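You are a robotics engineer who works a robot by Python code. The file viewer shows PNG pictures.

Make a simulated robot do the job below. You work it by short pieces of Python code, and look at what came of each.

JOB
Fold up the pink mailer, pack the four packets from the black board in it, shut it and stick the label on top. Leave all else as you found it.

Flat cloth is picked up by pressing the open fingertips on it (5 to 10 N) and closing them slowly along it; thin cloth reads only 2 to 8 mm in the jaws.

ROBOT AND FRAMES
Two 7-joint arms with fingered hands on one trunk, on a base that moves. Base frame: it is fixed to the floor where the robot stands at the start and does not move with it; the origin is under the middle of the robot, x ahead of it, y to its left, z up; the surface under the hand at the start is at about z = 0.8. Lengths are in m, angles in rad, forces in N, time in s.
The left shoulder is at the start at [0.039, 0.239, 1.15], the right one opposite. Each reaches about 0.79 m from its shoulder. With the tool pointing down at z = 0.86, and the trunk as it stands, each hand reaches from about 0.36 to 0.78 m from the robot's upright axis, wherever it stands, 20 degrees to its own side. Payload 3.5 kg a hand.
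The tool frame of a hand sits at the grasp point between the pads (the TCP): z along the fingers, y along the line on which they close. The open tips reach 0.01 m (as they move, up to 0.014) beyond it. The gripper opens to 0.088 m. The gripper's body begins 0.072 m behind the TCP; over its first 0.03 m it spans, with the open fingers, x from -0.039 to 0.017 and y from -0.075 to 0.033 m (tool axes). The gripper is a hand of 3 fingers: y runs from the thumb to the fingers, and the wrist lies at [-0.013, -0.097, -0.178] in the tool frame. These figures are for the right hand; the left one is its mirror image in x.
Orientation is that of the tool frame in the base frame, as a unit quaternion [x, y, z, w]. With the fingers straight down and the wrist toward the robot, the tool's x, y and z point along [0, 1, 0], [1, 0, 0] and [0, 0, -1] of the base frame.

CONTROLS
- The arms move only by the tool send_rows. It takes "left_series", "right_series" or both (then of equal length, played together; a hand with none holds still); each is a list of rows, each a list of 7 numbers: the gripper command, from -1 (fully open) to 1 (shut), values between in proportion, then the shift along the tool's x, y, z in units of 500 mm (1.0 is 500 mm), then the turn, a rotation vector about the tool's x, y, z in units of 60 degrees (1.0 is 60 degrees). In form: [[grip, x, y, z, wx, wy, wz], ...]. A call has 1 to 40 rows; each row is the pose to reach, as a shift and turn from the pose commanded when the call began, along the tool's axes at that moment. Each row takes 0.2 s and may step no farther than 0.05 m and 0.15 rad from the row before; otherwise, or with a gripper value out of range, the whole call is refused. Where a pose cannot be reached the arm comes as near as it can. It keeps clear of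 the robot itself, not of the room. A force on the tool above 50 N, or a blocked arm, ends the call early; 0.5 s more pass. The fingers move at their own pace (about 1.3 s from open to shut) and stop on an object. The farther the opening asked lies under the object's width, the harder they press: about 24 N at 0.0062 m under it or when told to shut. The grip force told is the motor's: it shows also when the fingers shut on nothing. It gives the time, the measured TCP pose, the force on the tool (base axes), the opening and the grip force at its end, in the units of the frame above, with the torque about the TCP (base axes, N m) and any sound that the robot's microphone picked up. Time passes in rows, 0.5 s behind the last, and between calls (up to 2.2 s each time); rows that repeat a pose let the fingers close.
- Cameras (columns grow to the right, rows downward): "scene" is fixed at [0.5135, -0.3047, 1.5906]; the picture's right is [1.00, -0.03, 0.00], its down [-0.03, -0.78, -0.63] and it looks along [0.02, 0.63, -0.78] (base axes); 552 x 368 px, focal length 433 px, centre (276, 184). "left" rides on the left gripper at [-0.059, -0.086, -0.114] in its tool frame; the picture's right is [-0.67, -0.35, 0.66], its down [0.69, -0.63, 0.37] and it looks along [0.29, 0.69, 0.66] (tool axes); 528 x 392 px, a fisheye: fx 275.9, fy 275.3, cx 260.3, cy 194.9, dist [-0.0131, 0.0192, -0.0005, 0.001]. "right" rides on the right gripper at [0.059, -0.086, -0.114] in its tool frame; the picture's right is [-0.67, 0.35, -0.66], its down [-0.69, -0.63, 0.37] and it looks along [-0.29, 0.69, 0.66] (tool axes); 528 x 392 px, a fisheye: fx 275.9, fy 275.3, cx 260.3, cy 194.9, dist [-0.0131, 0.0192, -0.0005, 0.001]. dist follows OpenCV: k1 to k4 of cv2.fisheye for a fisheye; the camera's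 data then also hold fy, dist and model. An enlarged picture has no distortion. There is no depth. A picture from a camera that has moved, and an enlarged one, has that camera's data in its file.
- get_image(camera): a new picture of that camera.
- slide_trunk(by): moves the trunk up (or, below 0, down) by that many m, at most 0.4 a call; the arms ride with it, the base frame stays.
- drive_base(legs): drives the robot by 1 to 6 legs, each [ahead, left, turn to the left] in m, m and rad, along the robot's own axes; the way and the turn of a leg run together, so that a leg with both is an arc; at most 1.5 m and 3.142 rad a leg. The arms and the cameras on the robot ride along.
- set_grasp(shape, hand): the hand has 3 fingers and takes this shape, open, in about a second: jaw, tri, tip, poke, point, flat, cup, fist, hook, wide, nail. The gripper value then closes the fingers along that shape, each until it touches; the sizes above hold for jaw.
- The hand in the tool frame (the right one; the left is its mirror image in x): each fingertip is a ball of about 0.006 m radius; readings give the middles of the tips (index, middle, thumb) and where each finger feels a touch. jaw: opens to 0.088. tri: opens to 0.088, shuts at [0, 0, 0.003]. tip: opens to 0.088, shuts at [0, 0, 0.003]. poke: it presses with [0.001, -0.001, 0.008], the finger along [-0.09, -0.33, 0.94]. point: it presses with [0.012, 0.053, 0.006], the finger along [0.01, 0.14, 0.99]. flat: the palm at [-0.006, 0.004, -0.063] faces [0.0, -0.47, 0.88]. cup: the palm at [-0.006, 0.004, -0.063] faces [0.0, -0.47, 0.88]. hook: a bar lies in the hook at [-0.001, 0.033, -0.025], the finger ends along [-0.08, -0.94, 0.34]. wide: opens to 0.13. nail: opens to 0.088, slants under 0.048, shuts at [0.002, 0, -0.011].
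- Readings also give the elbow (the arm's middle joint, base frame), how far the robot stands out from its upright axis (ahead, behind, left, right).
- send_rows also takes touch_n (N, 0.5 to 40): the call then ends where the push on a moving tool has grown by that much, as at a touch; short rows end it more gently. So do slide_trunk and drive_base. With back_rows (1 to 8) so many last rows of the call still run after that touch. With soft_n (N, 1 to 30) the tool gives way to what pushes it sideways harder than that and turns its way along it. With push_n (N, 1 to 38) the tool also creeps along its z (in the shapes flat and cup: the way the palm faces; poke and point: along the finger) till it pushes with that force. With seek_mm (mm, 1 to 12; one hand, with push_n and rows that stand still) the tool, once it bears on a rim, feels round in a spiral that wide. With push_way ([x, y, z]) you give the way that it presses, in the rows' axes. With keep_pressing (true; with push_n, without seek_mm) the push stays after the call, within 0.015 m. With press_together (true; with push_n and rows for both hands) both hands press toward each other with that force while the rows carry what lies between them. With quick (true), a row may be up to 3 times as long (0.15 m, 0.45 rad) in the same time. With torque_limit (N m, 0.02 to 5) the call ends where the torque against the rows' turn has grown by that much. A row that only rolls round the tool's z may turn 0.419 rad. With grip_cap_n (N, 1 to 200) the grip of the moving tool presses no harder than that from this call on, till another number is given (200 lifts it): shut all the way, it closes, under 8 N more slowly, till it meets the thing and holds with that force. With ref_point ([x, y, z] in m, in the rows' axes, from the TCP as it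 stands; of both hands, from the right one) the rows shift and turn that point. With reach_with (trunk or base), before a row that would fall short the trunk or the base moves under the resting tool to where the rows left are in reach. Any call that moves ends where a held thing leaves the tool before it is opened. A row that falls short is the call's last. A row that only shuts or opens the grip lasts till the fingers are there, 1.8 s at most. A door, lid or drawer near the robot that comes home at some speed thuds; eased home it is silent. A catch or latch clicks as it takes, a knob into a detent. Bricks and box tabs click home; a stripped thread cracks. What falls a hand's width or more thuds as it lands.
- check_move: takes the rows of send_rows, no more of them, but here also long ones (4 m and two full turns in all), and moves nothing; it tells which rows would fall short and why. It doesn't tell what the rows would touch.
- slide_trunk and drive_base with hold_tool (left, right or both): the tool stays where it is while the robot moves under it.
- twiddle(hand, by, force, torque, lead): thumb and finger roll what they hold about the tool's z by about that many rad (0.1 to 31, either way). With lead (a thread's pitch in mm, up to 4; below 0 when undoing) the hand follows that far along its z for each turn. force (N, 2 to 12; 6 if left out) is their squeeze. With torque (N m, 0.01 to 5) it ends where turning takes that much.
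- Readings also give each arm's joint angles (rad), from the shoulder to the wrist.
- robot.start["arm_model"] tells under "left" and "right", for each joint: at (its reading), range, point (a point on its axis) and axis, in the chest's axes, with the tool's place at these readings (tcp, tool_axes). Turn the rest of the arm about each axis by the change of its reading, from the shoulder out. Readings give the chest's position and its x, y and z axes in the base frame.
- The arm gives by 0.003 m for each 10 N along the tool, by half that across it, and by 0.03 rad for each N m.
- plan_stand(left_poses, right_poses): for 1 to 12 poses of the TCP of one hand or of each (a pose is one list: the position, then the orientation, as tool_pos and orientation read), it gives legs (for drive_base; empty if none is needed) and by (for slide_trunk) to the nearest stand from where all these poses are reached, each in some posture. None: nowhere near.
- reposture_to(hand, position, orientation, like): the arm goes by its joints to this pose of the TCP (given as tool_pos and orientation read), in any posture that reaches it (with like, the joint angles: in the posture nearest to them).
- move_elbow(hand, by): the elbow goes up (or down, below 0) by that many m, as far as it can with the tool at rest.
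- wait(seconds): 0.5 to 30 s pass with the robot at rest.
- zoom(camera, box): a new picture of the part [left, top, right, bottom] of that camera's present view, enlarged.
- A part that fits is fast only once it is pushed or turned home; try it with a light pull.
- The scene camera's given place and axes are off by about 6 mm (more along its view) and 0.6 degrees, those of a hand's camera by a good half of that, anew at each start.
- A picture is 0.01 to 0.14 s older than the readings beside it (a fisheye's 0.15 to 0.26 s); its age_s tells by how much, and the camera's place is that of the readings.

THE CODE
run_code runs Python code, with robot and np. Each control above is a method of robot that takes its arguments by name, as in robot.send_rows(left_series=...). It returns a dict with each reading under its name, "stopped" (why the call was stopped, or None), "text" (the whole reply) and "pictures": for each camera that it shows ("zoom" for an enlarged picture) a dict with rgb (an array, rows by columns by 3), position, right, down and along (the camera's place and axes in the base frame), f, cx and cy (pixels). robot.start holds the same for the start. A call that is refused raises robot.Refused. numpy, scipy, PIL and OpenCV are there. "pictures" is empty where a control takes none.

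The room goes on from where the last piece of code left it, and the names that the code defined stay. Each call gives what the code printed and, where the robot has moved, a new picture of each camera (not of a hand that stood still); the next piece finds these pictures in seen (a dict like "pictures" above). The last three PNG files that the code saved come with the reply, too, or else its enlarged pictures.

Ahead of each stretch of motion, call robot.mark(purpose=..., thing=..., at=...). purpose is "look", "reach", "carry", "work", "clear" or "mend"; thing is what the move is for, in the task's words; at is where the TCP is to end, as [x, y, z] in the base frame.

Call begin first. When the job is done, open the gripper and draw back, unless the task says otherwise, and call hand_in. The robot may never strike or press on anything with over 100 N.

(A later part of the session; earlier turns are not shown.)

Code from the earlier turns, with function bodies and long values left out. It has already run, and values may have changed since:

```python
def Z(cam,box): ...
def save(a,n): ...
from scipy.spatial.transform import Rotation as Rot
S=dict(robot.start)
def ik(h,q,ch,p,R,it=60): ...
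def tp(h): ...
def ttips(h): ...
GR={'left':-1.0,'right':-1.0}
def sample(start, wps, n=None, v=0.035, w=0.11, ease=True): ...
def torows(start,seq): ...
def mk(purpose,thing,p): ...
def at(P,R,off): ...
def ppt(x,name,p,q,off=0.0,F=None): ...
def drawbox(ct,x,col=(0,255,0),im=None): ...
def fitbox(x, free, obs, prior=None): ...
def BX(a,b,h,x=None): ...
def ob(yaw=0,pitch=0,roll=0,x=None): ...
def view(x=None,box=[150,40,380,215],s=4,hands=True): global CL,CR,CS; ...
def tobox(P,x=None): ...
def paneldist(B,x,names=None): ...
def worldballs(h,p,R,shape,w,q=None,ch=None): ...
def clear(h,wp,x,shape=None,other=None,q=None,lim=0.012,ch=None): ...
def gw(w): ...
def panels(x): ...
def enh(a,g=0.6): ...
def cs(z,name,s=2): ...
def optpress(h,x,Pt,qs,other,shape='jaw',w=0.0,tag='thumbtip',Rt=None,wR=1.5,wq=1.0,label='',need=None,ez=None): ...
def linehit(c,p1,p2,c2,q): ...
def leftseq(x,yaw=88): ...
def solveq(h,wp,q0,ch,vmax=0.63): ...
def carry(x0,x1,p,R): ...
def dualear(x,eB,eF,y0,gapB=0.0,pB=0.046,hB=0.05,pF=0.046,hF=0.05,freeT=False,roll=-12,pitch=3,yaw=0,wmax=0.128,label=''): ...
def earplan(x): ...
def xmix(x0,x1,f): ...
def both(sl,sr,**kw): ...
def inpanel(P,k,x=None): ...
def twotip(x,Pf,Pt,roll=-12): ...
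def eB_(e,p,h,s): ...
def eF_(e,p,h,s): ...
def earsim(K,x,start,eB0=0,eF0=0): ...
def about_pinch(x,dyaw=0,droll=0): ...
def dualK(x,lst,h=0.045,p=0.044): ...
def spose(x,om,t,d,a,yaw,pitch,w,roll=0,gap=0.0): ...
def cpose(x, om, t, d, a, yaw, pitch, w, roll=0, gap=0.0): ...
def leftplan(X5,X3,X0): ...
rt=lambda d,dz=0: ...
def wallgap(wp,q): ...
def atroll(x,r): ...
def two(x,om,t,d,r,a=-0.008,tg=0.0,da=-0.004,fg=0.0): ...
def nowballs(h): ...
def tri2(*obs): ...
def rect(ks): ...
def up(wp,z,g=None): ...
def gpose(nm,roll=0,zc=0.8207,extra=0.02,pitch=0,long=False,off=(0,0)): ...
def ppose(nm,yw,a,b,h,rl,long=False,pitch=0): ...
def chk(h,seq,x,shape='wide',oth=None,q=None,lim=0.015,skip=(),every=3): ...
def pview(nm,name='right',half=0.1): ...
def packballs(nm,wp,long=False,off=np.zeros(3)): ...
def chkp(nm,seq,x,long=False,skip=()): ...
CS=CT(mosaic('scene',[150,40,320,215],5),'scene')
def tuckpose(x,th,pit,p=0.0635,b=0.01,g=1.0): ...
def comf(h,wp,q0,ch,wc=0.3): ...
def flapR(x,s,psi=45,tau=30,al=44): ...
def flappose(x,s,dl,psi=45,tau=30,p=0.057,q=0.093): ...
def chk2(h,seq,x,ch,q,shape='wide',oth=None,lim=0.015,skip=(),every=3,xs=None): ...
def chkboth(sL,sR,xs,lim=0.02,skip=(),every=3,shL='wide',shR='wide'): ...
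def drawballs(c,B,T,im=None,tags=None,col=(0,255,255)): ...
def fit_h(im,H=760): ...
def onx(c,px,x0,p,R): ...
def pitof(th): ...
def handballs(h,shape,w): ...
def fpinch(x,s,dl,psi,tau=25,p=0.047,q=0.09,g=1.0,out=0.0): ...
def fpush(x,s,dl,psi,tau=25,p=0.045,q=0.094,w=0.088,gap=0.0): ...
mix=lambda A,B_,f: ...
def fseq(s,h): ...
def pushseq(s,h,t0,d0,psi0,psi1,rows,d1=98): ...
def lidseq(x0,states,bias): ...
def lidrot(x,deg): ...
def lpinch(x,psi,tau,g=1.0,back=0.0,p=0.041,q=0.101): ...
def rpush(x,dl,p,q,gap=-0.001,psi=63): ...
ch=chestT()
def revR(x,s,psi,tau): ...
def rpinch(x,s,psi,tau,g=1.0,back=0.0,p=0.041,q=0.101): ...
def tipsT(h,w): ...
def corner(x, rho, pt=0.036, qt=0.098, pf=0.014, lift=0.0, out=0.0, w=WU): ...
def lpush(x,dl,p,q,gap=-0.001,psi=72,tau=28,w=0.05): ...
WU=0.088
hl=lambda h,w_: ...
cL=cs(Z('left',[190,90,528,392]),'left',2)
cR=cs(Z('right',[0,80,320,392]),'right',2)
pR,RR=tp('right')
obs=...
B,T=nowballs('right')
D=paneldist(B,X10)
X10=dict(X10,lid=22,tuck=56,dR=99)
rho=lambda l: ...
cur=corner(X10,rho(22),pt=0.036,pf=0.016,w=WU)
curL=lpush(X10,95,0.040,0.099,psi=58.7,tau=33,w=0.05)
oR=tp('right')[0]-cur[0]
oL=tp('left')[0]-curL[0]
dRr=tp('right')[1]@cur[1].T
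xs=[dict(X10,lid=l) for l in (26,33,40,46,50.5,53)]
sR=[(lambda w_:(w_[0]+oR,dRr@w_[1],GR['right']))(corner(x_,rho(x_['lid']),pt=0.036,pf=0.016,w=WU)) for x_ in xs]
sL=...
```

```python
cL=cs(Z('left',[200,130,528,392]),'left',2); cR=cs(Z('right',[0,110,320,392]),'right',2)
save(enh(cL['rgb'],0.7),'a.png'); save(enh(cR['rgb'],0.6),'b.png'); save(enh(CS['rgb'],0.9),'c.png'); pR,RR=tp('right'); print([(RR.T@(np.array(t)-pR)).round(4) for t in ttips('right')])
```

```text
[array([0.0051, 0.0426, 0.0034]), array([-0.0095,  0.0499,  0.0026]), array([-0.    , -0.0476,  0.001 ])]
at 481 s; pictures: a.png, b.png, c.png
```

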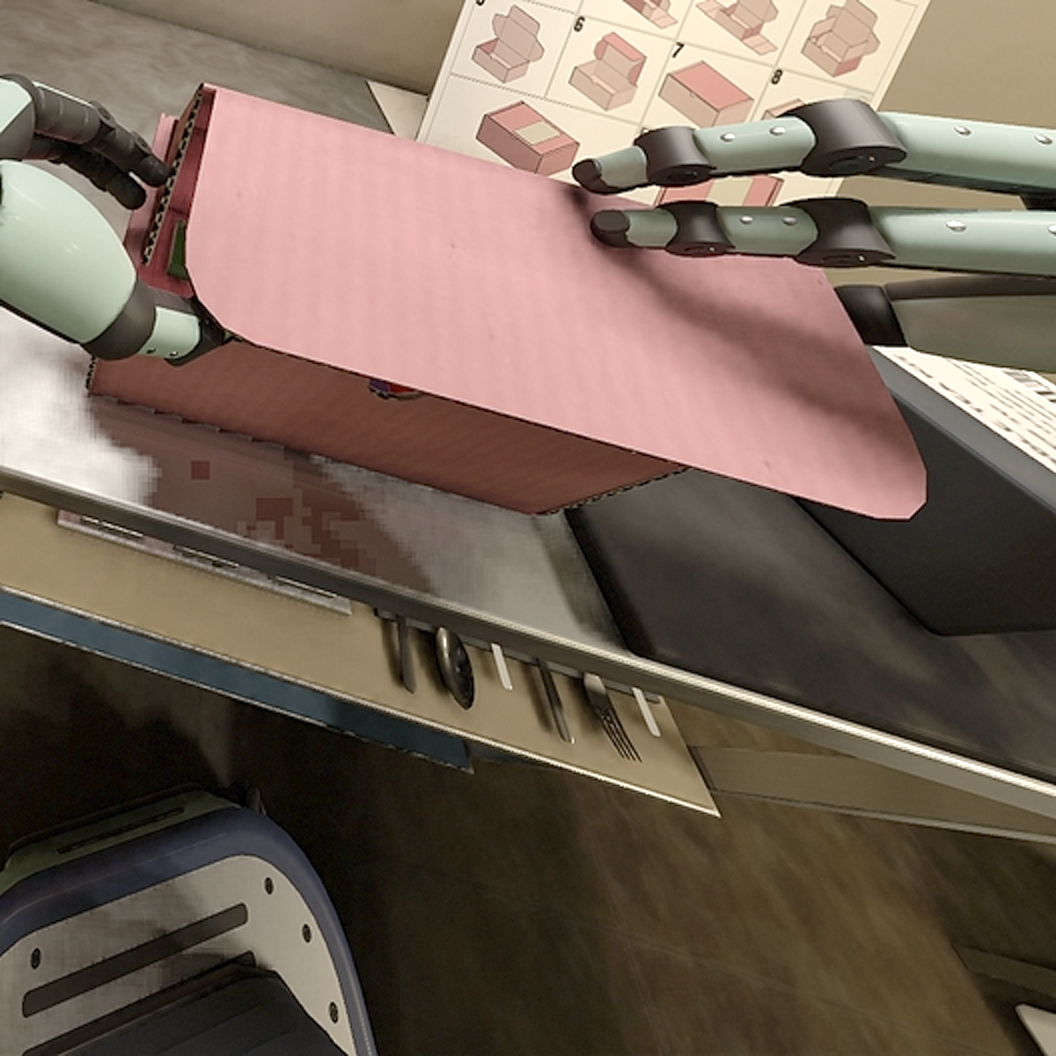

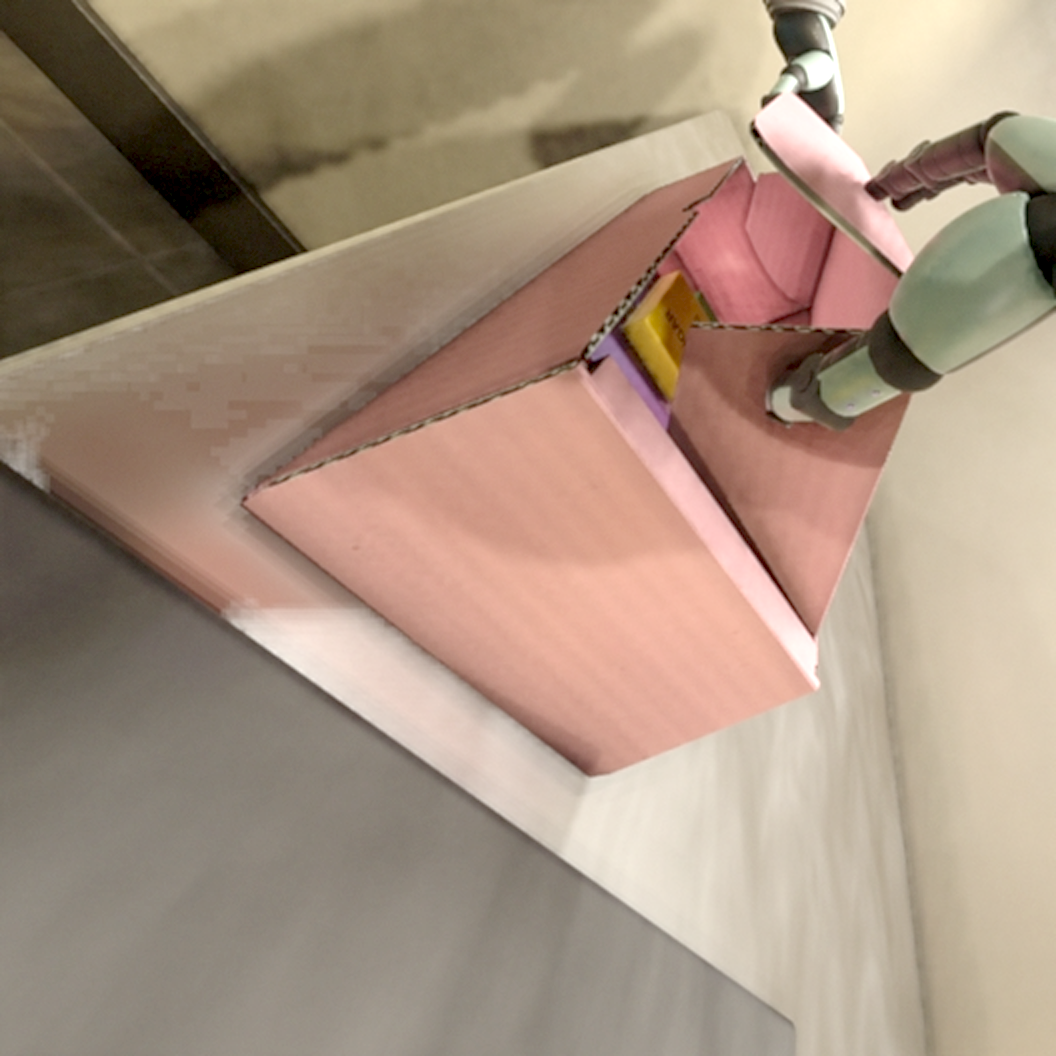

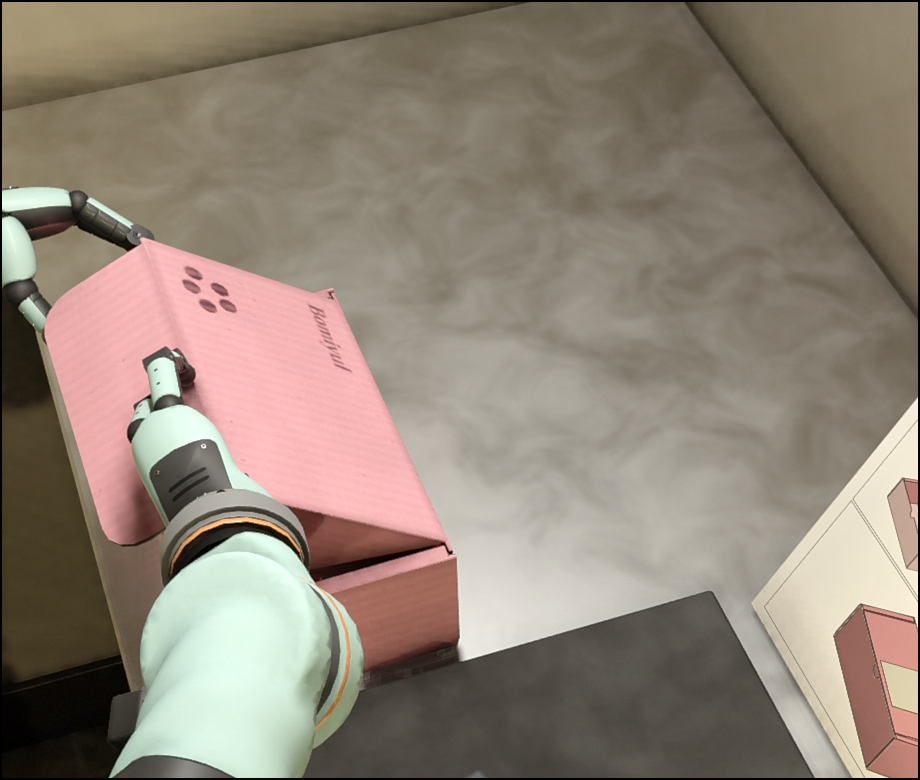

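```python
obs=[(cL,205,86,'lid',0.1345,0.103,-0.002),(cL,88,393,'base',-0.073,0.1163,-0.003),(cL,538,513,'base',-0.073,-0.113,-0.003),(cL,908,519,'tuck',0.0715,-0.078,-0.003),(cL,146,258,'dL',0.069,0.103),(cL,822,268,'tuck',0,-0.098,-0.003),
(cR,588,358,'F',0.0763,-0.11),(cR,742,160,'F',0.0763,0.11),(cR,243,503,'base',-0.0705,-0.1163,-0.003),(cR,592,777,'base',0.0705,-0.1163,-0.003),(cR,692,326,'dR',0.069,0.103,-0.002),(cR,760,174,'dL',0.069,0.103),(cR,748,222,'dL',0.069,0.059),(cR,752,128,'tuck',0.0715,-0.078),(cR,816,638,'lid',0,-0.103,-0.002),
(CS,142,238,'lid',0.1345,0.103,-0.003),(CS,446,539,'lid',0,-0.103,-0.003),(CS,460,641,'base',0.0705,-0.1163,-0.003),(CS,104,538,'tuck',0.069,-0.086,-0.003),(CS,46,318,'tuck',0.069,0.085,-0.003)]
X11=fitbox(dict(X10,lid=53,tuck=64),['u','v','yaw','B','lid','tuck','dL','dR'],obs,prior={'B':(89,2)})
save(np.hstack([fit_h(drawbox(cL,X11),780),fit_h(drawbox(cR,X11),780)]),'a.png')
```

```text
{'u': 0.4928, 'v': 0.2328, 'z': 0.8032, 'yaw': 0.4, 'F': 90.5, 'pitch': 0, 'roll': 0, 'B': 92.2, 'lid': 50.4, 'eBR': 90, 'eFR': 90, 'oR': 90, 'tR': 180, 'tuck': 62.3, 't1R': 76, 'oL': 90, 'eBL': 90, 'eFL': 90, 'tL': 180, 't1L': 78, 'dL': 88.6, 'dR': 107.5} res mm [1.9 4.8 8.1 2.6 4.1 5.3 1.2 0.8 1.9 1.8 0.1 0.8 3.4 1.1 1.4 3.1 0.9 4.1 1.9 2. ]
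at 481 s; pictures: a.png
```

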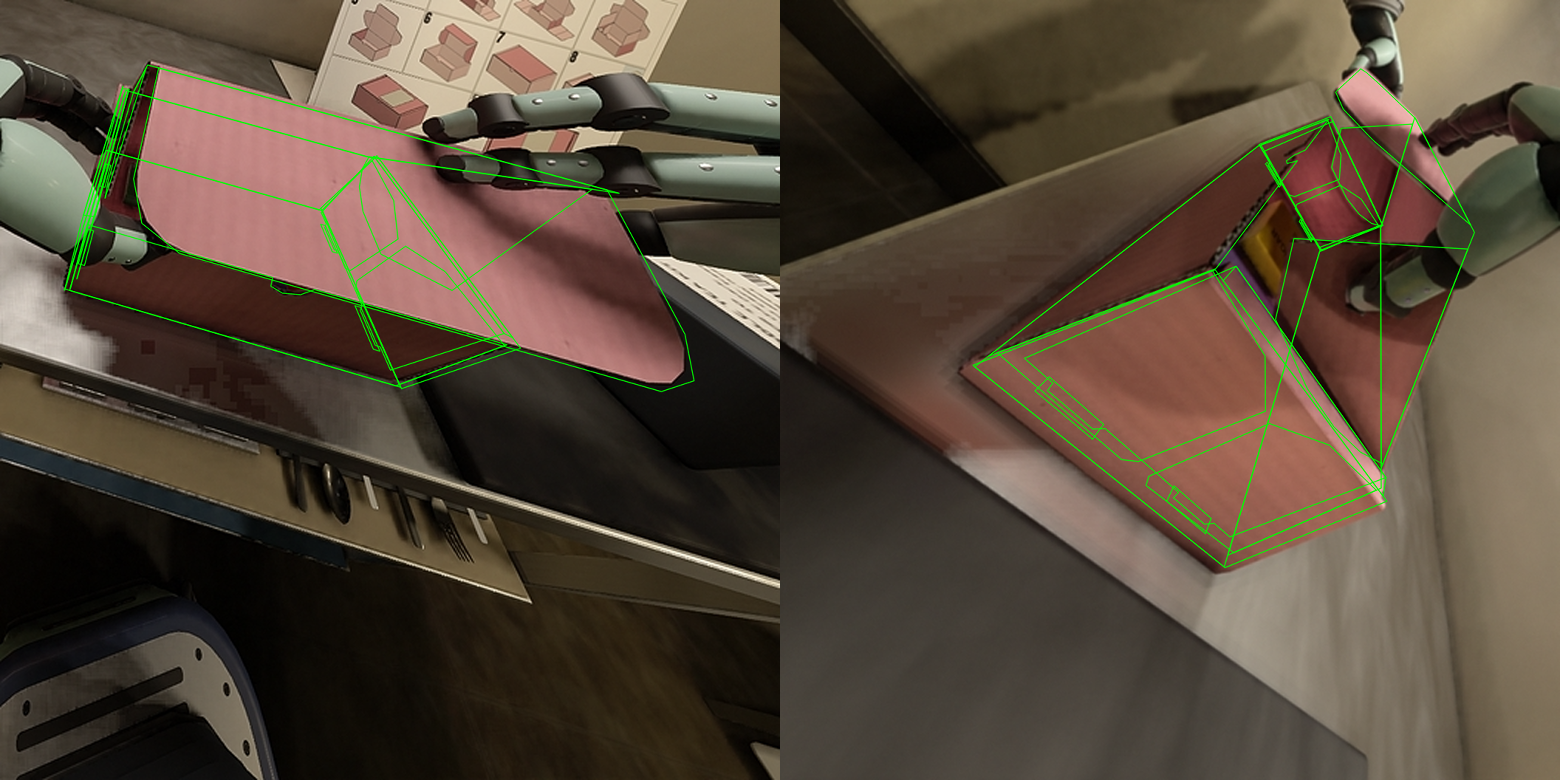

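```python
X12=dict(X11,u=0.492,v=0.2335,yaw=0.3,B=90.5,lid=52.3,dL=89,dR=89,tuck=50)
def onface(h,x,R,panel,p,q,gap=0.0,w=0.0,tags=('indextip','middletip','thumbtip')):
    B,T=handballs(h,'wide',w*0.088/0.13); Bt=B[np.isin(T,tags)]; o,d,l,n=panels(x)[panel]
    Pw=Bt[:,:3]@R.T; s=Pw@n+Bt[:,3]; i=np.argmax(s); c=Pw[i]+n*Bt[i,3]
    return (o+p*d+q*l-n*(0.002+gap)-c,R,gw(w) if w>0 else 1.0)
def tipat(h,P,R,w): return (at(P,R,tipsT(h,w)[0]),R,gw(w))
RLid=ob(85,0,4,X12); RT=flapR(X12,1,47,30,0)
lidpose=lambda l,gap=0.0:onface('right',dict(X12,lid=l),RLid,'lid',0.088,-0.015,gap)
tuckp=lambda l,th,p=0.04,gap=0.0:onface('left',dict(X12,lid=l,tuck=th),RT,'tuck',p,0.022,gap,tags=('indextip',))
pR,RR=tp('right'); pL,RL=tp('left'); bx=lambda *a:BX(*a,X12)
wr=[tipat('right',bx(-0.044,-0.034,0.18),mix(RR,RLid,0.25),0.088),tipat('right',bx(-0.018,-0.032,0.192),mix(RR,RLid,0.65),0.088),tipat('right',bx(0.018,-0.022,0.178),mix(RR,RLid,0.95),0.06),lidpose(42,0.004),lidpose(48),lidpose(53)]
sR=sample((pR,RR,GR['right']),wr,n=12,v=0.02,w=0.13); n=14; sR+=[sR[-1]]*(n-len(sR))
wl=[(pL+[-0.012,0.035,0.008],RL,gw(0.035)),(np.array([0.415,0.375,0.965]),mix(RL,RT,0.5),gw(0.01)),(np.array([0.405,0.33,0.995]),RT,1.0),(tuckp(53,52,gap=0.022)[0]+[0,0.015,0],RT,1.0),tuckp(53,52,gap=0.006)]
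sL=sample((pL,RL,GR['left']),wl,n=n,v=0.02,w=0.13)
xs=[dict(X12,lid=l) for l in (50,47,44,42,42,42,42,42,42,45,50,53,53,53)]
chkboth(sL,sR,xs,every=3,lim=0.008)
print('---'); qL=np.array(S['left_joint angles']); qR=np.array(S['right_joint angles'])
for a,b in zip(sL,sR): qL,_=ik('left',qL,ch,a[0],a[1]); qR,_=ik('right',qR,ch,b[0],b[1])
for l,th in ((53,70),(54,90),(56,107),(60,108),(63,106),(90,90)):
    xx=dict(X12,lid=l,tuck=th); a=tuckp(min(l,63),th if l<80 else 106); b=lidpose(l)
    qR,eR,oR=clear('right',b,xx,'wide',None,qR,0.012,ch); ot=worldballs('right',b[0],b[1],'wide',0,qR,ch); qL,eL,oL=clear('left',a,xx,'wide',ot,qL,0.012,ch)
    print(l,th,'tip',np.round(tobox(ppt(xx,'tuck',0.0715,0,-0.002),X12),4),np.round(qL,1),oL[:5],'\n    R',np.round(qR,1),oR[:3])
```

```text
0 L 0.0 [ 0.1  0.5 -0.5  1.7  0.7 -0.5  1.2] [-0.02  0.47  1.03] [(4, 'indextip', 'dL')] R 0.0 [ 0.3  0.7 -0.7  1.8  1.8 -0.5 -1.3] [(-4, 'thumbtip', 'dR'), (-3, 'indextip', 'tuck'), (0, 'middletip', 'tuck')]
1 L 0.0 [ 0.1  0.5 -0.5  1.8  0.8 -0.5  1.1] [-0.02  0.49  1.04] [] R 0.0 [ 0.4  0.9 -0.8  1.9  1.6 -0.4 -0.9] [(1, 'indextip', 'tuck'), (3, 'middletip', 'tuck'), (5, 'middletip', 'lid')]
2 L 0.0 [ 0.1  0.6 -0.5  1.8  0.8 -0.5  1.2] [-0.03  0.49  1.05] [] R 0.0 [ 0.5  0.9 -0.9  1.9  1.4 -0.5 -0.6] [(1, 'indextip', 'tuck'), (4, 'middletip', 'tuck'), (5, 'middletip', 'lid')]
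3 L 0.0 [ 0.   0.5 -0.4  1.8  0.8 -0.6  1.2] [-0.04  0.48  1.04] [] R 0.0 [ 0.5  0.9 -0.9  1.9  1.4 -0.6 -0.4] [(2, 'indextip', 'tuck'), (5, 'middletip', 'lid'), (6, 'middletip', 'tuck')]
4 L 0.0 [ 0.   0.5 -0.4  1.9  0.7 -0.6  1.3] [-0.04  0.47  1.04] [] R 0.0 [ 0.6  0.9 -0.9  1.9  1.4 -0.8 -0.2] [(5, 'indextip', 'tuck'), (6, 'indextip', 'lid')]
6 L 0.0 [-0.1  0.4 -0.3  2.   0.6 -0.8  1.4] [-0.05  0.43  1.02] [] R 0.0 [ 0.8  0.8 -1.   1.7  1.6 -1.  -0.1] []
7 L 0.0 [-0.1  0.3 -0.3  2.1  0.5 -0.8  1.4] [-0.05  0.41  1.01] [(4, 'thumbtip', 'tuck')] R 0.0 [ 0.9  0.8 -1.   1.6  1.6 -1.  -0. ] []
8 L 0.0 [-0.1  0.2 -0.4  2.1  0.4 -0.8  1.4] [-0.06  0.39  1.01] [(-2, 'middletip', 'tuck'), (5, 'middle', 'tuck'), (5, 'thumbtip', 'tuck')] R 0.0 [ 0.9  0.7 -1.   1.6  1.6 -1.  -0. ] []
9 L 0.0 [-0.2  0.2 -0.4  2.1  0.4 -0.8  1.4] [-0.06  0.37  1.01] [(0, 'middletip', 'tuck'), (1, 'middle', 'tuck')] R 0.0 [ 0.9  0.7 -1.   1.5  1.6 -1.  -0. ] []
10 L 0.0 [-0.2  0.1 -0.4  2.1  0.3 -0.8  1.4] [-0.06  0.36  1.01] [(8, 'middletip', 'tuck')] R 0.0 [ 0.9  0.6 -1.1  1.5  1.6 -1.  -0. ] [(3, 'indextip', 'lid'), (5, 'thumbtip', 'lid')]
11 L 0.0 [-0.2  0.1 -0.4  2.1  0.3 -0.8  1.4] [-0.06  0.34  1.01] [] R 0.0 [ 0.9  0.6 -1.1  1.5  1.6 -1.   0. ] [(-1, 'indextip', 'lid'), (1, 'thumbtip', 'lid'), (5, 'index', 'lid')]
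12 L 0.0 [-0.2  0.1 -0.5  2.   0.2 -0.8  1.4] [-0.06  0.33  1.01] [(-1, 'middletip', 'tuck'), (1, 'middle', 'tuck')] R 0.0 [ 0.9  0.6 -1.1  1.5  1.6 -1.   0. ] [(-1, 'indextip', 'lid'), (1, 'thumbtip', 'lid'), (5, 'index', 'lid')]
13 L 0.0 [-0.2  0.1 -0.5  2.   0.2 -0.7  1.4] [-0.06  0.33  1.01] [(-6, 'middletip', 'tuck'), (-5, 'middle', 'tuck'), (2, 'thumbtip', 'tuck')] R 0.0 [ 0.9  0.6 -1.1  1.5  1.6 -1.   0. ] [(-1, 'indextip', 'lid'), (1, 'thumbtip', 'lid'), (5, 'index', 'lid')]
---
53 70 tip [-0.0997  0.      0.1197] [-0.2  0.1 -0.5  1.9  0.2 -0.6  1.4] [(-6, 'middle', 'tuck'), (-6, 'middletip', 'tuck'), (-1, 'indextip', 'tuck'), (2, 'index', 'tuck'), (2, 'thumbtip', 'tuck')] 
    R [ 0.9  0.6 -1.1  1.5  1.5 -1.   0. ] [(-1, 'indextip', 'lid'), (1, 'thumbtip', 'lid'), (5, 'index', 'lid')]
54 90 tip [-0.0835  0.      0.0986] [-0.2  0.1 -0.5  1.9  0.2 -0.6  1.3] [(-4, 'middletip', 'tuck'), (-2, 'middle', 'tuck'), (-1, 'indextip', 'tuck'), (1, 'index', 'tuck'), (5, 'thumbtip', 'tuck')] 
    R [ 0.9  0.6 -1.1  1.5  1.5 -1.   0. ] [(-1, 'indextip', 'lid'), (1, 'thumbtip', 'lid'), (5, 'index', 'lid')]
56 107 tip [-0.0653  0.      0.0837] [-0.2  0.1 -0.5  1.8  0.2 -0.5  1.3] [(-1, 'indextip', 'tuck'), (0, 'index', 'tuck'), (0, 'middletip', 'tuck'), (2, 'middle', 'tuck'), (8, 'thumbtip', 'tuck')] 
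    R [ 0.9  0.6 -1.1  1.5  1.5 -1.   0. ] [(-1, 'indextip', 'lid'), (0, 'thumbtip', 'lid'), (5, 'index', 'lid')]
60 108 tip [-0.0642  0.      0.0741] [-0.2  0.1 -0.5  1.8  0.1 -0.5  1.3] [(-1, 'indextip', 'tuck'), (0, 'index', 'tuck'), (1, 'middletip', 'tuck'), (2, 'middle', 'tuck'), (9, 'thumbtip', 'tuck')] 
    R [ 0.9  0.6 -1.1  1.5  1.5 -1.   0. ] [(-1, 'indextip', 'lid'), (0, 'thumbtip', 'lid'), (5, 'index', 'lid')]
63 106 tip [-0.0662  0.      0.0676] [-0.2  0.1 -0.5  1.8  0.1 -0.5  1.3] [(-1, 'indextip', 'tuck'), (0, 'index', 'tuck'), (1, 'middletip', 'tuck'), (3, 'middle', 'tuck'), (5, 'middletip', 'F')] 
    R [ 0.8  0.6 -1.1  1.5  1.5 -1.   0. ] [(-1, 'indextip', 'lid'), (0, 'thumbtip', 'lid'), (4, 'middletip', 'lid')]
90 90 tip [-0.0667 -0.      0.0048] [-0.2  0.1 -0.5  1.8  0.1 -0.5  1.3] [(4, 'middletip', 'lid'), (5, 'middletip', 'F'), (6, 'middle', 'lid'), (6, 'middletip', 'tuck'), (7, 'middle', 'F')] 
    R [ 0.8  0.6 -1.1  1.5  1.4 -0.9  0. ] [(-1, 'middletip', 'lid'), (0, 'indextip', 'lid'), (0, 'thumbtip', 'lid')]
at 481 s; pictures: none, as the robot has not moved
```

```python
def onface2(h,x,R,panel,p,q,gap=0.0):
    B,T=handballs(h,'wide',0.0); Bt=B[np.isin(T,('index','middle','indextip','middletip','thumbtip'))]; o,d,l,n=panels(x)[panel]
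    s=(Bt[:,:3]@R.T@n+Bt[:,3]).max(); c=R@B[T=='indextip'][-1,:3]; c=c+n*(s-c@n)
    return (o+p*d+q*l-n*(0.002+gap)-c,R,1.0)
RT=flapR(X12,1,48,30,0)
tuckp=lambda l,th,p=0.038,gap=0.0:onface2('left',dict(X12,lid=l,tuck=th),RT,'tuck',p,0.022,gap)
wr[0]=tipat('right',bx(-0.044,-0.038,0.18),mix(RR,RLid,0.25),0.088)
sR=sample((pR,RR,GR['right']),wr,n=12,v=0.02,w=0.13); n=15; sR+=[sR[-1]]*(n-len(sR))
w1=(np.array([0.415,0.372,0.985]),mix(RL,RT,0.8),gw(0.0))
sL=sample((pL,RL,GR['left']),[(pL+[-0.01,0.038,0.008],RL,gw(0.035)),w1],n=9)+sample(w1,[(np.array([0.412,0.335,0.995]),RT,1.0),(tuckp(53,52,gap=0.02)[0]+[0,0.015,0],RT,1.0),tuckp(53,52,gap=0.005)],n=6)
xs=[dict(X12,lid=l) for l in (50,47,44,42,42,42,42,42,42,45,50,53,53,53,53)]
chkboth(sL,sR,xs,every=4,lim=0.008,skip=('lid',))
print(robot.check_move(left_series=torows(tp('left'),sL),right_series=torows(tp('right'),sR))['text'])
```

```text
0 L 0.0 [ 0.1  0.5 -0.5  1.7  0.7 -0.5  1.2] [-0.02  0.47  1.03] [(3, 'indextip', 'dL')] R 0.0 [ 0.3  0.7 -0.7  1.8  1.8 -0.5 -1.3] [(-3, 'indextip', 'tuck'), (-3, 'thumbtip', 'dR'), (0, 'middletip', 'tuck')]
1 L 0.0 [ 0.1  0.5 -0.5  1.7  0.8 -0.5  1.2] [-0.02  0.48  1.04] [] R 0.0 [ 0.4  0.9 -0.8  1.9  1.6 -0.4 -1. ] [(1, 'indextip', 'tuck'), (3, 'middletip', 'tuck')]
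2 L 0.0 [ 0.1  0.6 -0.5  1.7  0.8 -0.5  1.1] [-0.02  0.49  1.05] [] R 0.0 [ 0.5  0.9 -0.9  1.9  1.5 -0.5 -0.6] [(1, 'indextip', 'tuck'), (4, 'middletip', 'tuck')]
3 L 0.0 [ 0.1  0.6 -0.5  1.8  0.8 -0.5  1.2] [-0.03  0.49  1.05] [] R 0.0 [ 0.5  0.9 -0.9  1.9  1.4 -0.6 -0.4] [(2, 'indextip', 'tuck'), (6, 'middletip', 'tuck')]
4 L 0.0 [ 0.   0.5 -0.5  1.8  0.8 -0.5  1.2] [-0.03  0.49  1.04] [] R 0.0 [ 0.6  0.9 -0.9  1.9  1.4 -0.7 -0.2] [(5, 'indextip', 'tuck')]
8 L 0.0 [-0.   0.4 -0.3  2.   0.7 -0.7  1.4] [-0.05  0.45  1.03] [] R 0.0 [ 0.9  0.7 -1.   1.6  1.6 -1.  -0. ] []
12 L 0.0 [-0.2  0.2 -0.4  2.1  0.3 -0.8  1.4] [-0.06  0.36  1.01] [] R 0.0 [ 0.9  0.6 -1.1  1.5  1.6 -1.   0. ] []
14 L 0.0 [-0.2  0.1 -0.5  2.   0.2 -0.8  1.4] [-0.06  0.33  1.01] [(2, 'middletip', 'tuck'), (4, 'middle', 'tuck')] R 0.0 [ 0.9  0.6 -1.1  1.5  1.6 -1.   0. ] []
every row is in reach
left fingertips at the last pose, as now bent (base frame): [[0.324, 0.39, 0.973], [0.318, 0.393, 0.961], [0.29, 0.337, 0.969]]
right fingertips at the last pose, as now bent (base frame): [[0.396, 0.397, 0.937], [0.408, 0.407, 0.937], [0.422, 0.311, 0.94]]
at 481 s; pictures: scene
```

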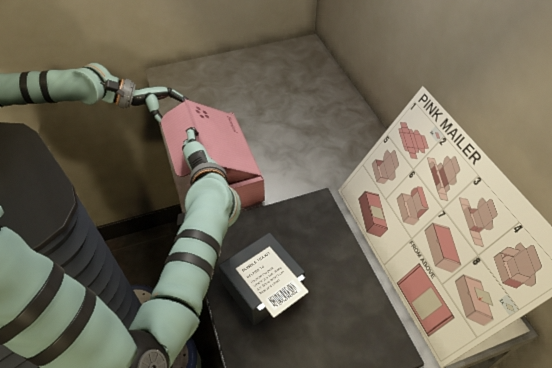

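```python
mk('reach','mailer tuck flap',sL[-1][0])
r=both(sL,sR,grip_cap_n=14)
view(dict(X12,lid=53,tuck=52),box=[150,40,380,235])
```

```text
left p [0.4019 0.2602 0.9745] y [0.732 0.681 0.008] z [ 0.597 -0.636 -0.489] F [-0.1  2.9  0.6] w 0.0 gf 14.4 elb [-0.059  0.369  1.008] q [-0.15  0.2  -0.56  2.06  0.12 -0.76  1.61]
right p [0.5005 0.2131 0.9405] y [ 0.083  0.996 -0.01 ] z [-0.07  -0.004 -0.998] F [1.  0.8 1.1] w 0.0137 gf 13.7 elb [ 0.418 -0.149  1.161] q [ 0.87  0.65 -1.07  1.52  1.54 -1.    0.01]
t 484.8 stopped stopped in row 15 (right hand): the held thing left the tool; the commanded pose is now the measured one chest z 1.306
['stopped in row 15 (right hand): the held thing left the tool; the commanded pose is now the measured one'] [[-0.0059, 0.0017, 0.0036], None, [0.0015, -0.0003, 0.0014]] [[0.0053, 0.0411, 0.0064], None, [-0.0004, -0.0437, 0.0046]]
at 485 s; pictures: scene, right, left, a.png, b.png
```

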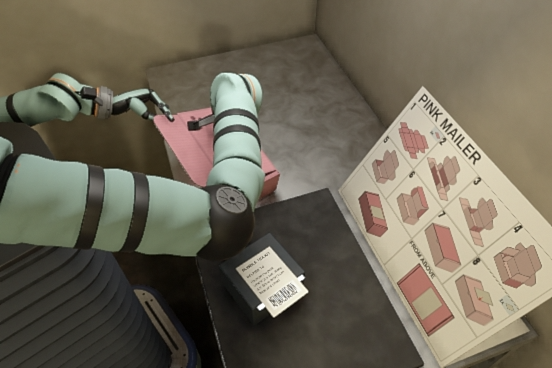

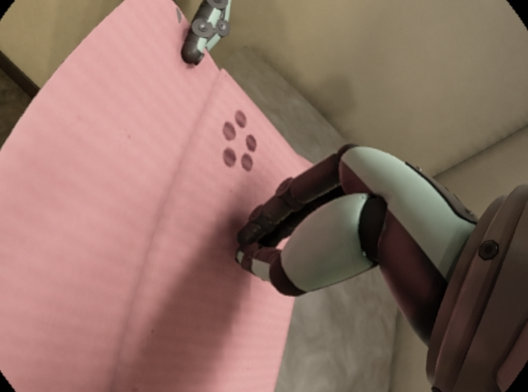

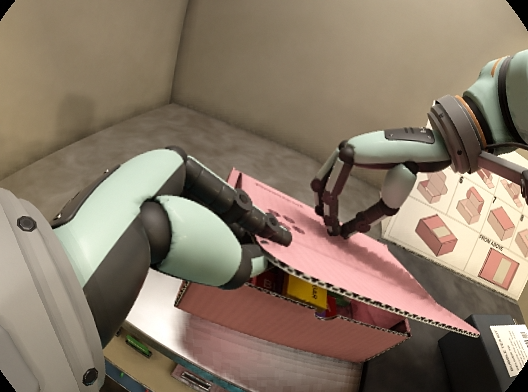

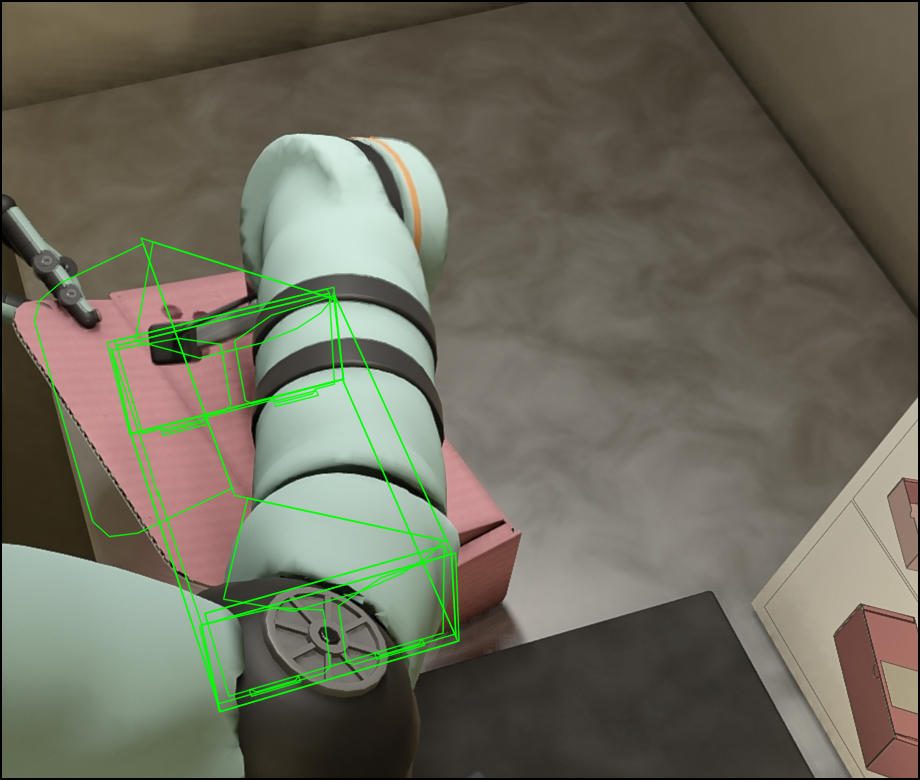

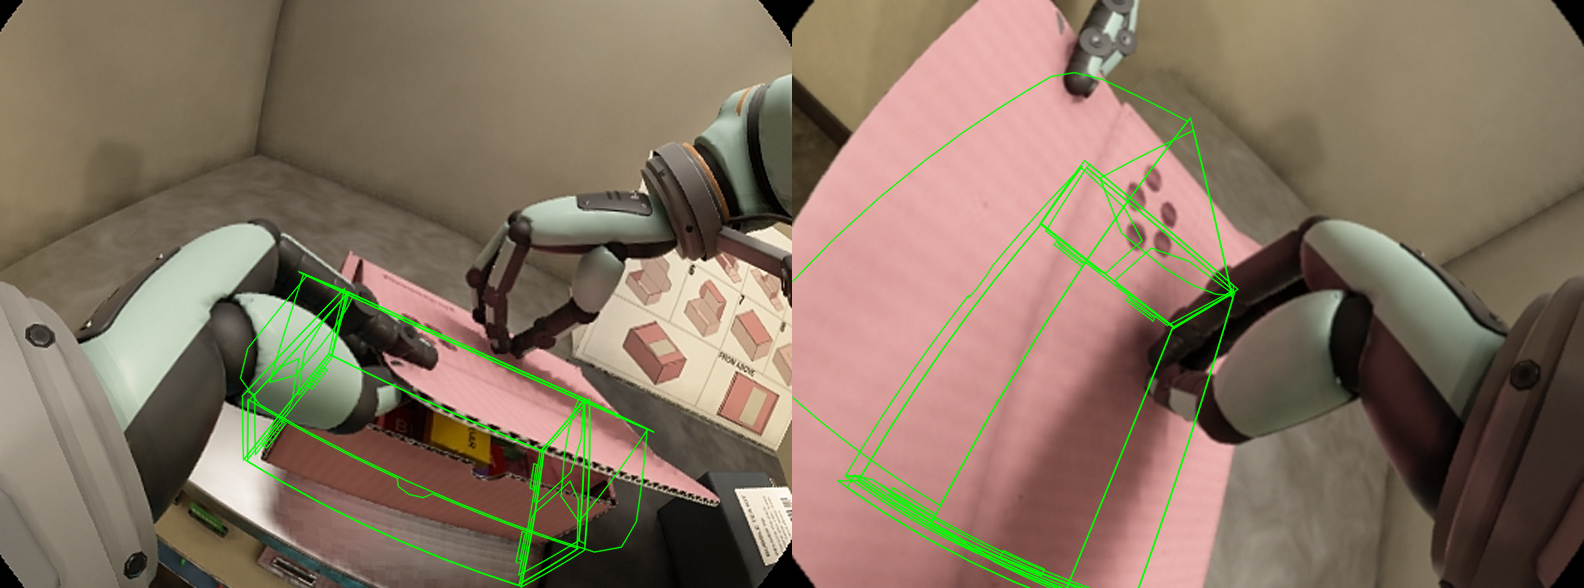

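```python
cL=cs(Z('left',[160,130,500,392]),'left',2); cR=cs(Z('right',[60,0,380,320]),'right',2)
save(enh(cL['rgb'],0.7),'a.png'); save(enh(cR['rgb'],0.8),'b.png'); save(enh(CS['rgb'],0.9),'c.png')
for h in ('left','right'):
    p,R=tp(h); print(h,np.round(ttips(h),4),[(R.T@(np.array(t)-p)).round(4) for t in ttips(h)],S[h+'_moment'])
print(r['text'])
```

```text
left [[0.4085 0.2562 0.9799]
 [0.4014 0.2621 0.9654]
 [0.402  0.2594 0.9727]] [array([-0.0083,  0.0021,  0.0038]), array([0.0088, 0.0009, 0.0029]), array([ 0.0013, -0.0005,  0.0014])] [-0.02, -0.09, 0.05]
right [[0.4955 0.2185 0.9396]
 [0.5106 0.2242 0.9388]
 [0.4997 0.2103 0.9417]] [array([0.0054, 0.005 , 0.0012]), array([-0.0092,  0.0119,  0.0009]), array([ 0.0007, -0.0029, -0.0011])] [-0.02, -0.03, -0.01]
time: 484.8
left_tool_pos: [0.3025, 0.3711, 0.9745]
left_orientation: [0.219, 0.835, -0.124, 0.49]
left_force: [-1.0, 2.7, 0.6]
left_moment: [-0.02, -0.09, 0.05]
left_grip_width: 0.0
left_gripper_force: 14.4
left_shape: wide
left_fingertips: [[-0.0083, 0.0021, 0.0038], [0.0088, 0.0009, 0.0029], [0.0013, -0.0005, 0.0014]]
left_touch: [[-0.0059, 0.0017, 0.0036], -, [0.0015, -0.0003, 0.0014]]
left_joint angles: [-0.15, 0.195, -0.555, 2.065, 0.117, -0.763, 1.609]
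left_elbow: [-0.1692, 0.3332, 1.008]
right_tool_pos: [0.4108, 0.3566, 0.9405]
right_orientation: [-0.114, 0.993, -0.009, -0.034]
right_force: [0.7, 1.1, 1.1]
right_moment: [-0.02, -0.03, -0.01]
right_grip_width: 0.0137
right_gripper_force: 13.7
right_shape: wide
right_fingertips: [[0.0054, 0.005, 0.0012], [-0.0092, 0.0119, 0.0009], [0.0007, -0.0029, -0.0011]]
right_joint angles: [0.873, 0.646, -1.066, 1.525, 1.545, -1.002, 0.014]
right_elbow: [0.4434, -0.0138, 1.1614]
left joints allow a turn about the tool's z of: [5.061, -0.349]
right joints allow a turn about the tool's z of: [2.443, -1.571]
trunk travel left (down, up): [-0.381, 0.074]
robot x, y, heading: [0.013, 0.1194, 0.651]
stands out: [0.5, 0.264, 0.349, 0.437]
chest position: [-0.0034, 0.1013, 1.306]
chest axes: [[0.7933, 0.6086, -0.0175], [-0.6087, 0.7934, -0.0004], [0.0136, 0.011, 0.9998]]
stopped in row 15 (right hand): the held thing left the tool; the commanded pose is now the measured one
at 485 s; pictures: a.png, b.png, c.png
```

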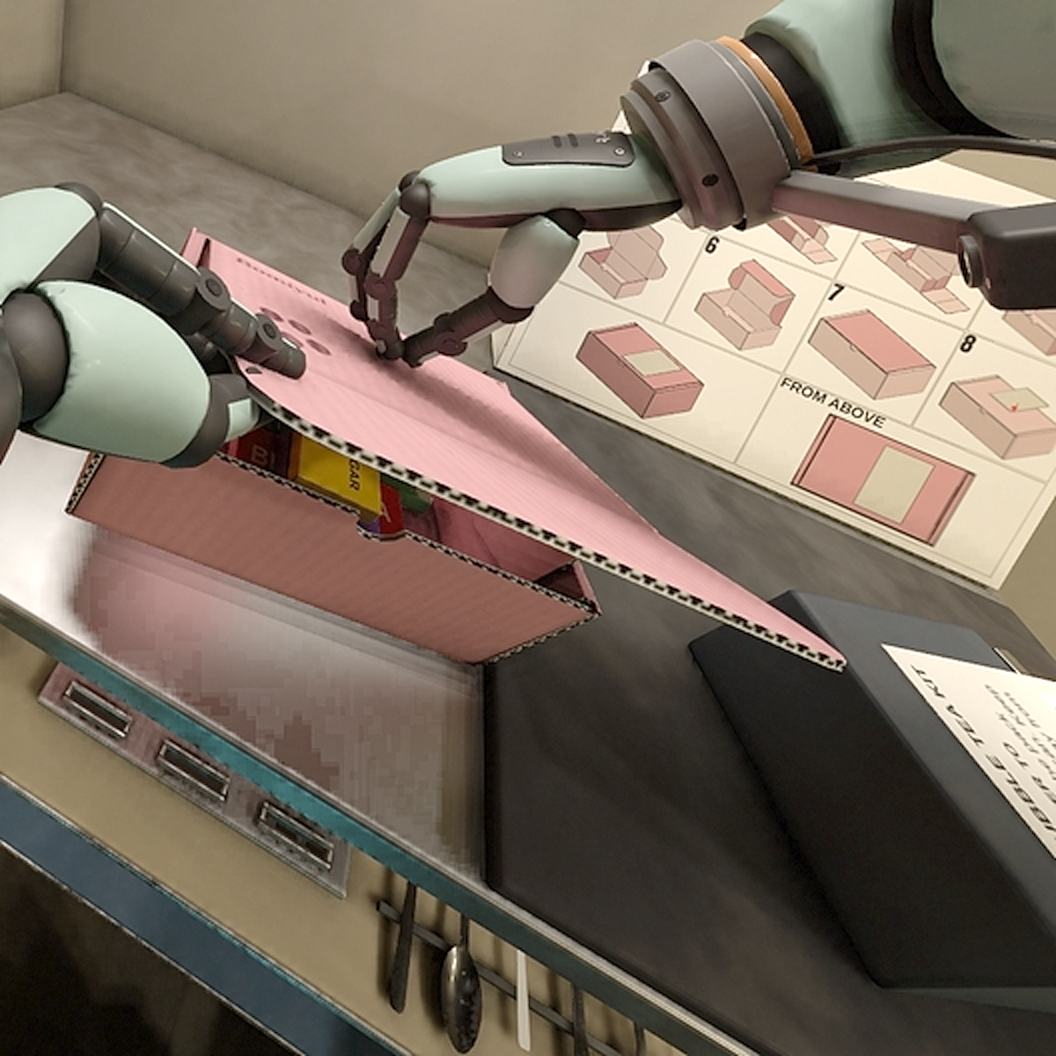

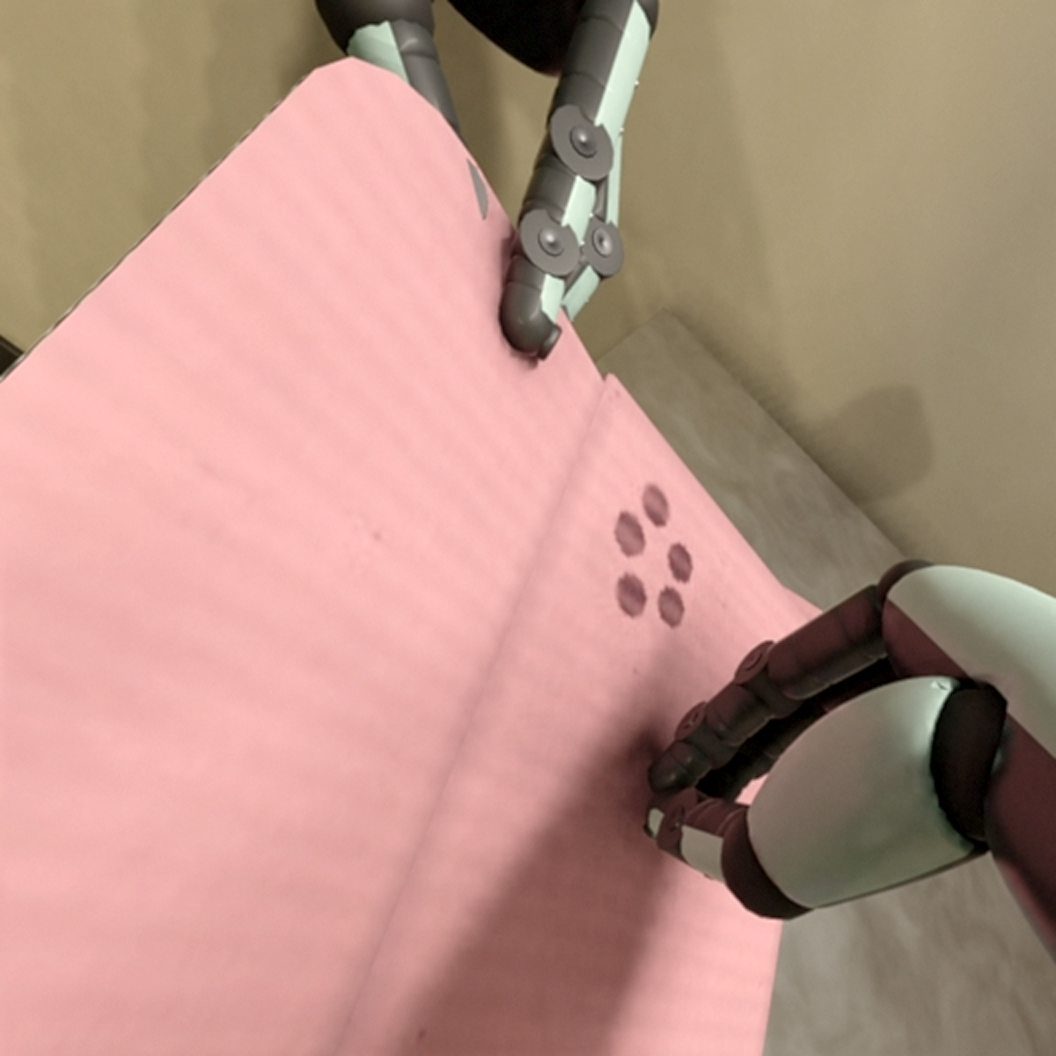

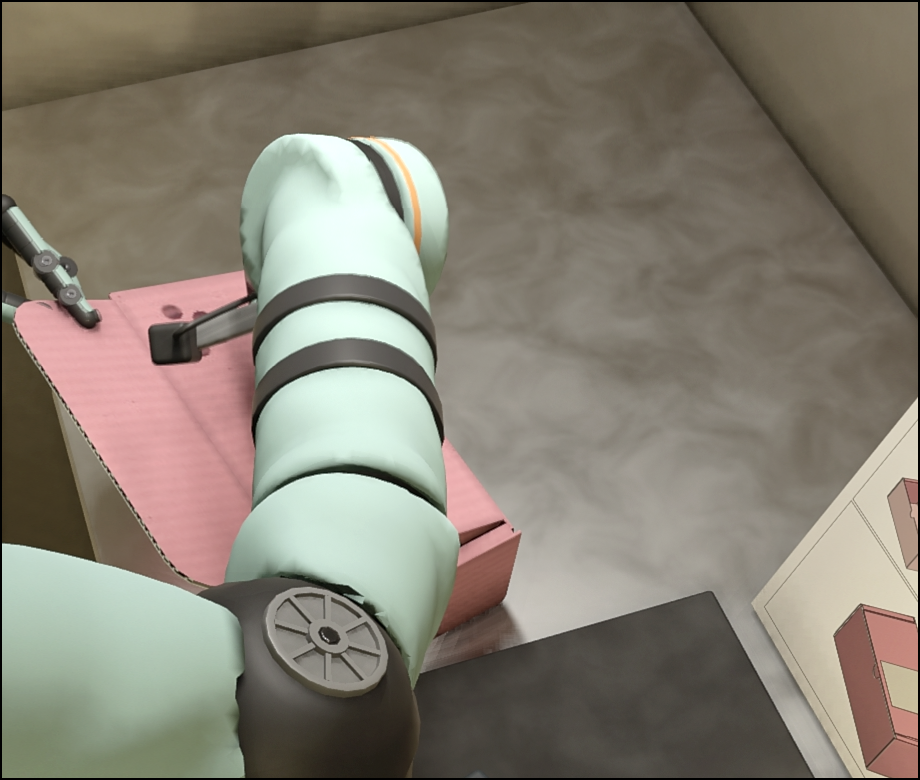

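```python
obs=[(cL,68,512,'base',-0.073,0.1163,-0.003),(cL,478,663,'base',-0.073,-0.113,-0.003),(cL,590,607,'F',0.0763,-0.11),(cL,194,229,'oL',0.082,0.0705,-0.003),(cL,843,668,'tuck',0.069,-0.085,-0.001),(cL,657,530,'lid',0.1345,-0.103,-0.003),(cL,502,382,'lid',0,-0.103,-0.003),(cL,380,534,'F',0.0653,0),
(cR,608,375,'lid',0.1345,0.103,-0.003),(cR,315,70,'tuck',0.0715,0.078,-0.003),(cR,353,57,'tuck',0.0656,0.092,-0.003),
(CS,110,293,'lid',0.1345,0.103,-0.003),(CS,505,520,'lid',0,-0.103,-0.003),(CS,506,598,'base',0.0705,-0.1163,-0.003),(CS,521,533,'oR',0.082,0.0705,-0.003),(CS,14,325,'tuck',0.0715,0.078,-0.002),(CS,173,570,'tuck',0.0715,-0.078,-0.002)]
X13=fitbox(dict(X12,yaw=18,lid=53,tuck=25,u=0.505,v=0.23),['u','v','yaw','B','lid','tuck','pitch','roll','z'],obs,prior={'B':(89,2),'z':(0.8032,0.004)})
print(inpanel(np.array(ttips('left')),'tuck',X13),inpanel(np.array(ttips('right')),'lid',X13))
save(np.hstack([fit_h(drawbox(cL,X13),780),fit_h(drawbox(cR,X13),780)]),'a.png'); save(drawbox(CS,X13),'b.png')
```

```text
{'u': 0.5032, 'v': 0.2315, 'z': 0.8262, 'yaw': 15.4, 'F': 90.5, 'pitch': 0.8, 'roll': 12.6, 'B': 94.2, 'lid': 66.6, 'eBR': 90, 'eFR': 90, 'oR': 90, 'tR': 180, 'tuck': -10.0, 't1R': 76, 'oL': 90, 'eBL': 90, 'eFL': 90, 'tL': 180, 't1L': 78, 'dL': 89, 'dR': 89} res mm [4.2 6.1 1.5 4.5 2.1 4.3 3.1 3.2 0.6 1.8 4.  1.  1.9 2.8 4.9 3.7 1.8]
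[[ 0.0291  0.081  -0.0028]
 [ 0.0257  0.0853  0.0135]
 [ 0.0297  0.0842  0.0069]] [[ 0.084   0.0145 -0.0084]
 [ 0.0686  0.0158 -0.0128]
 [ 0.0836  0.0061 -0.0127]]
at 485 s; pictures: a.png, b.png
```

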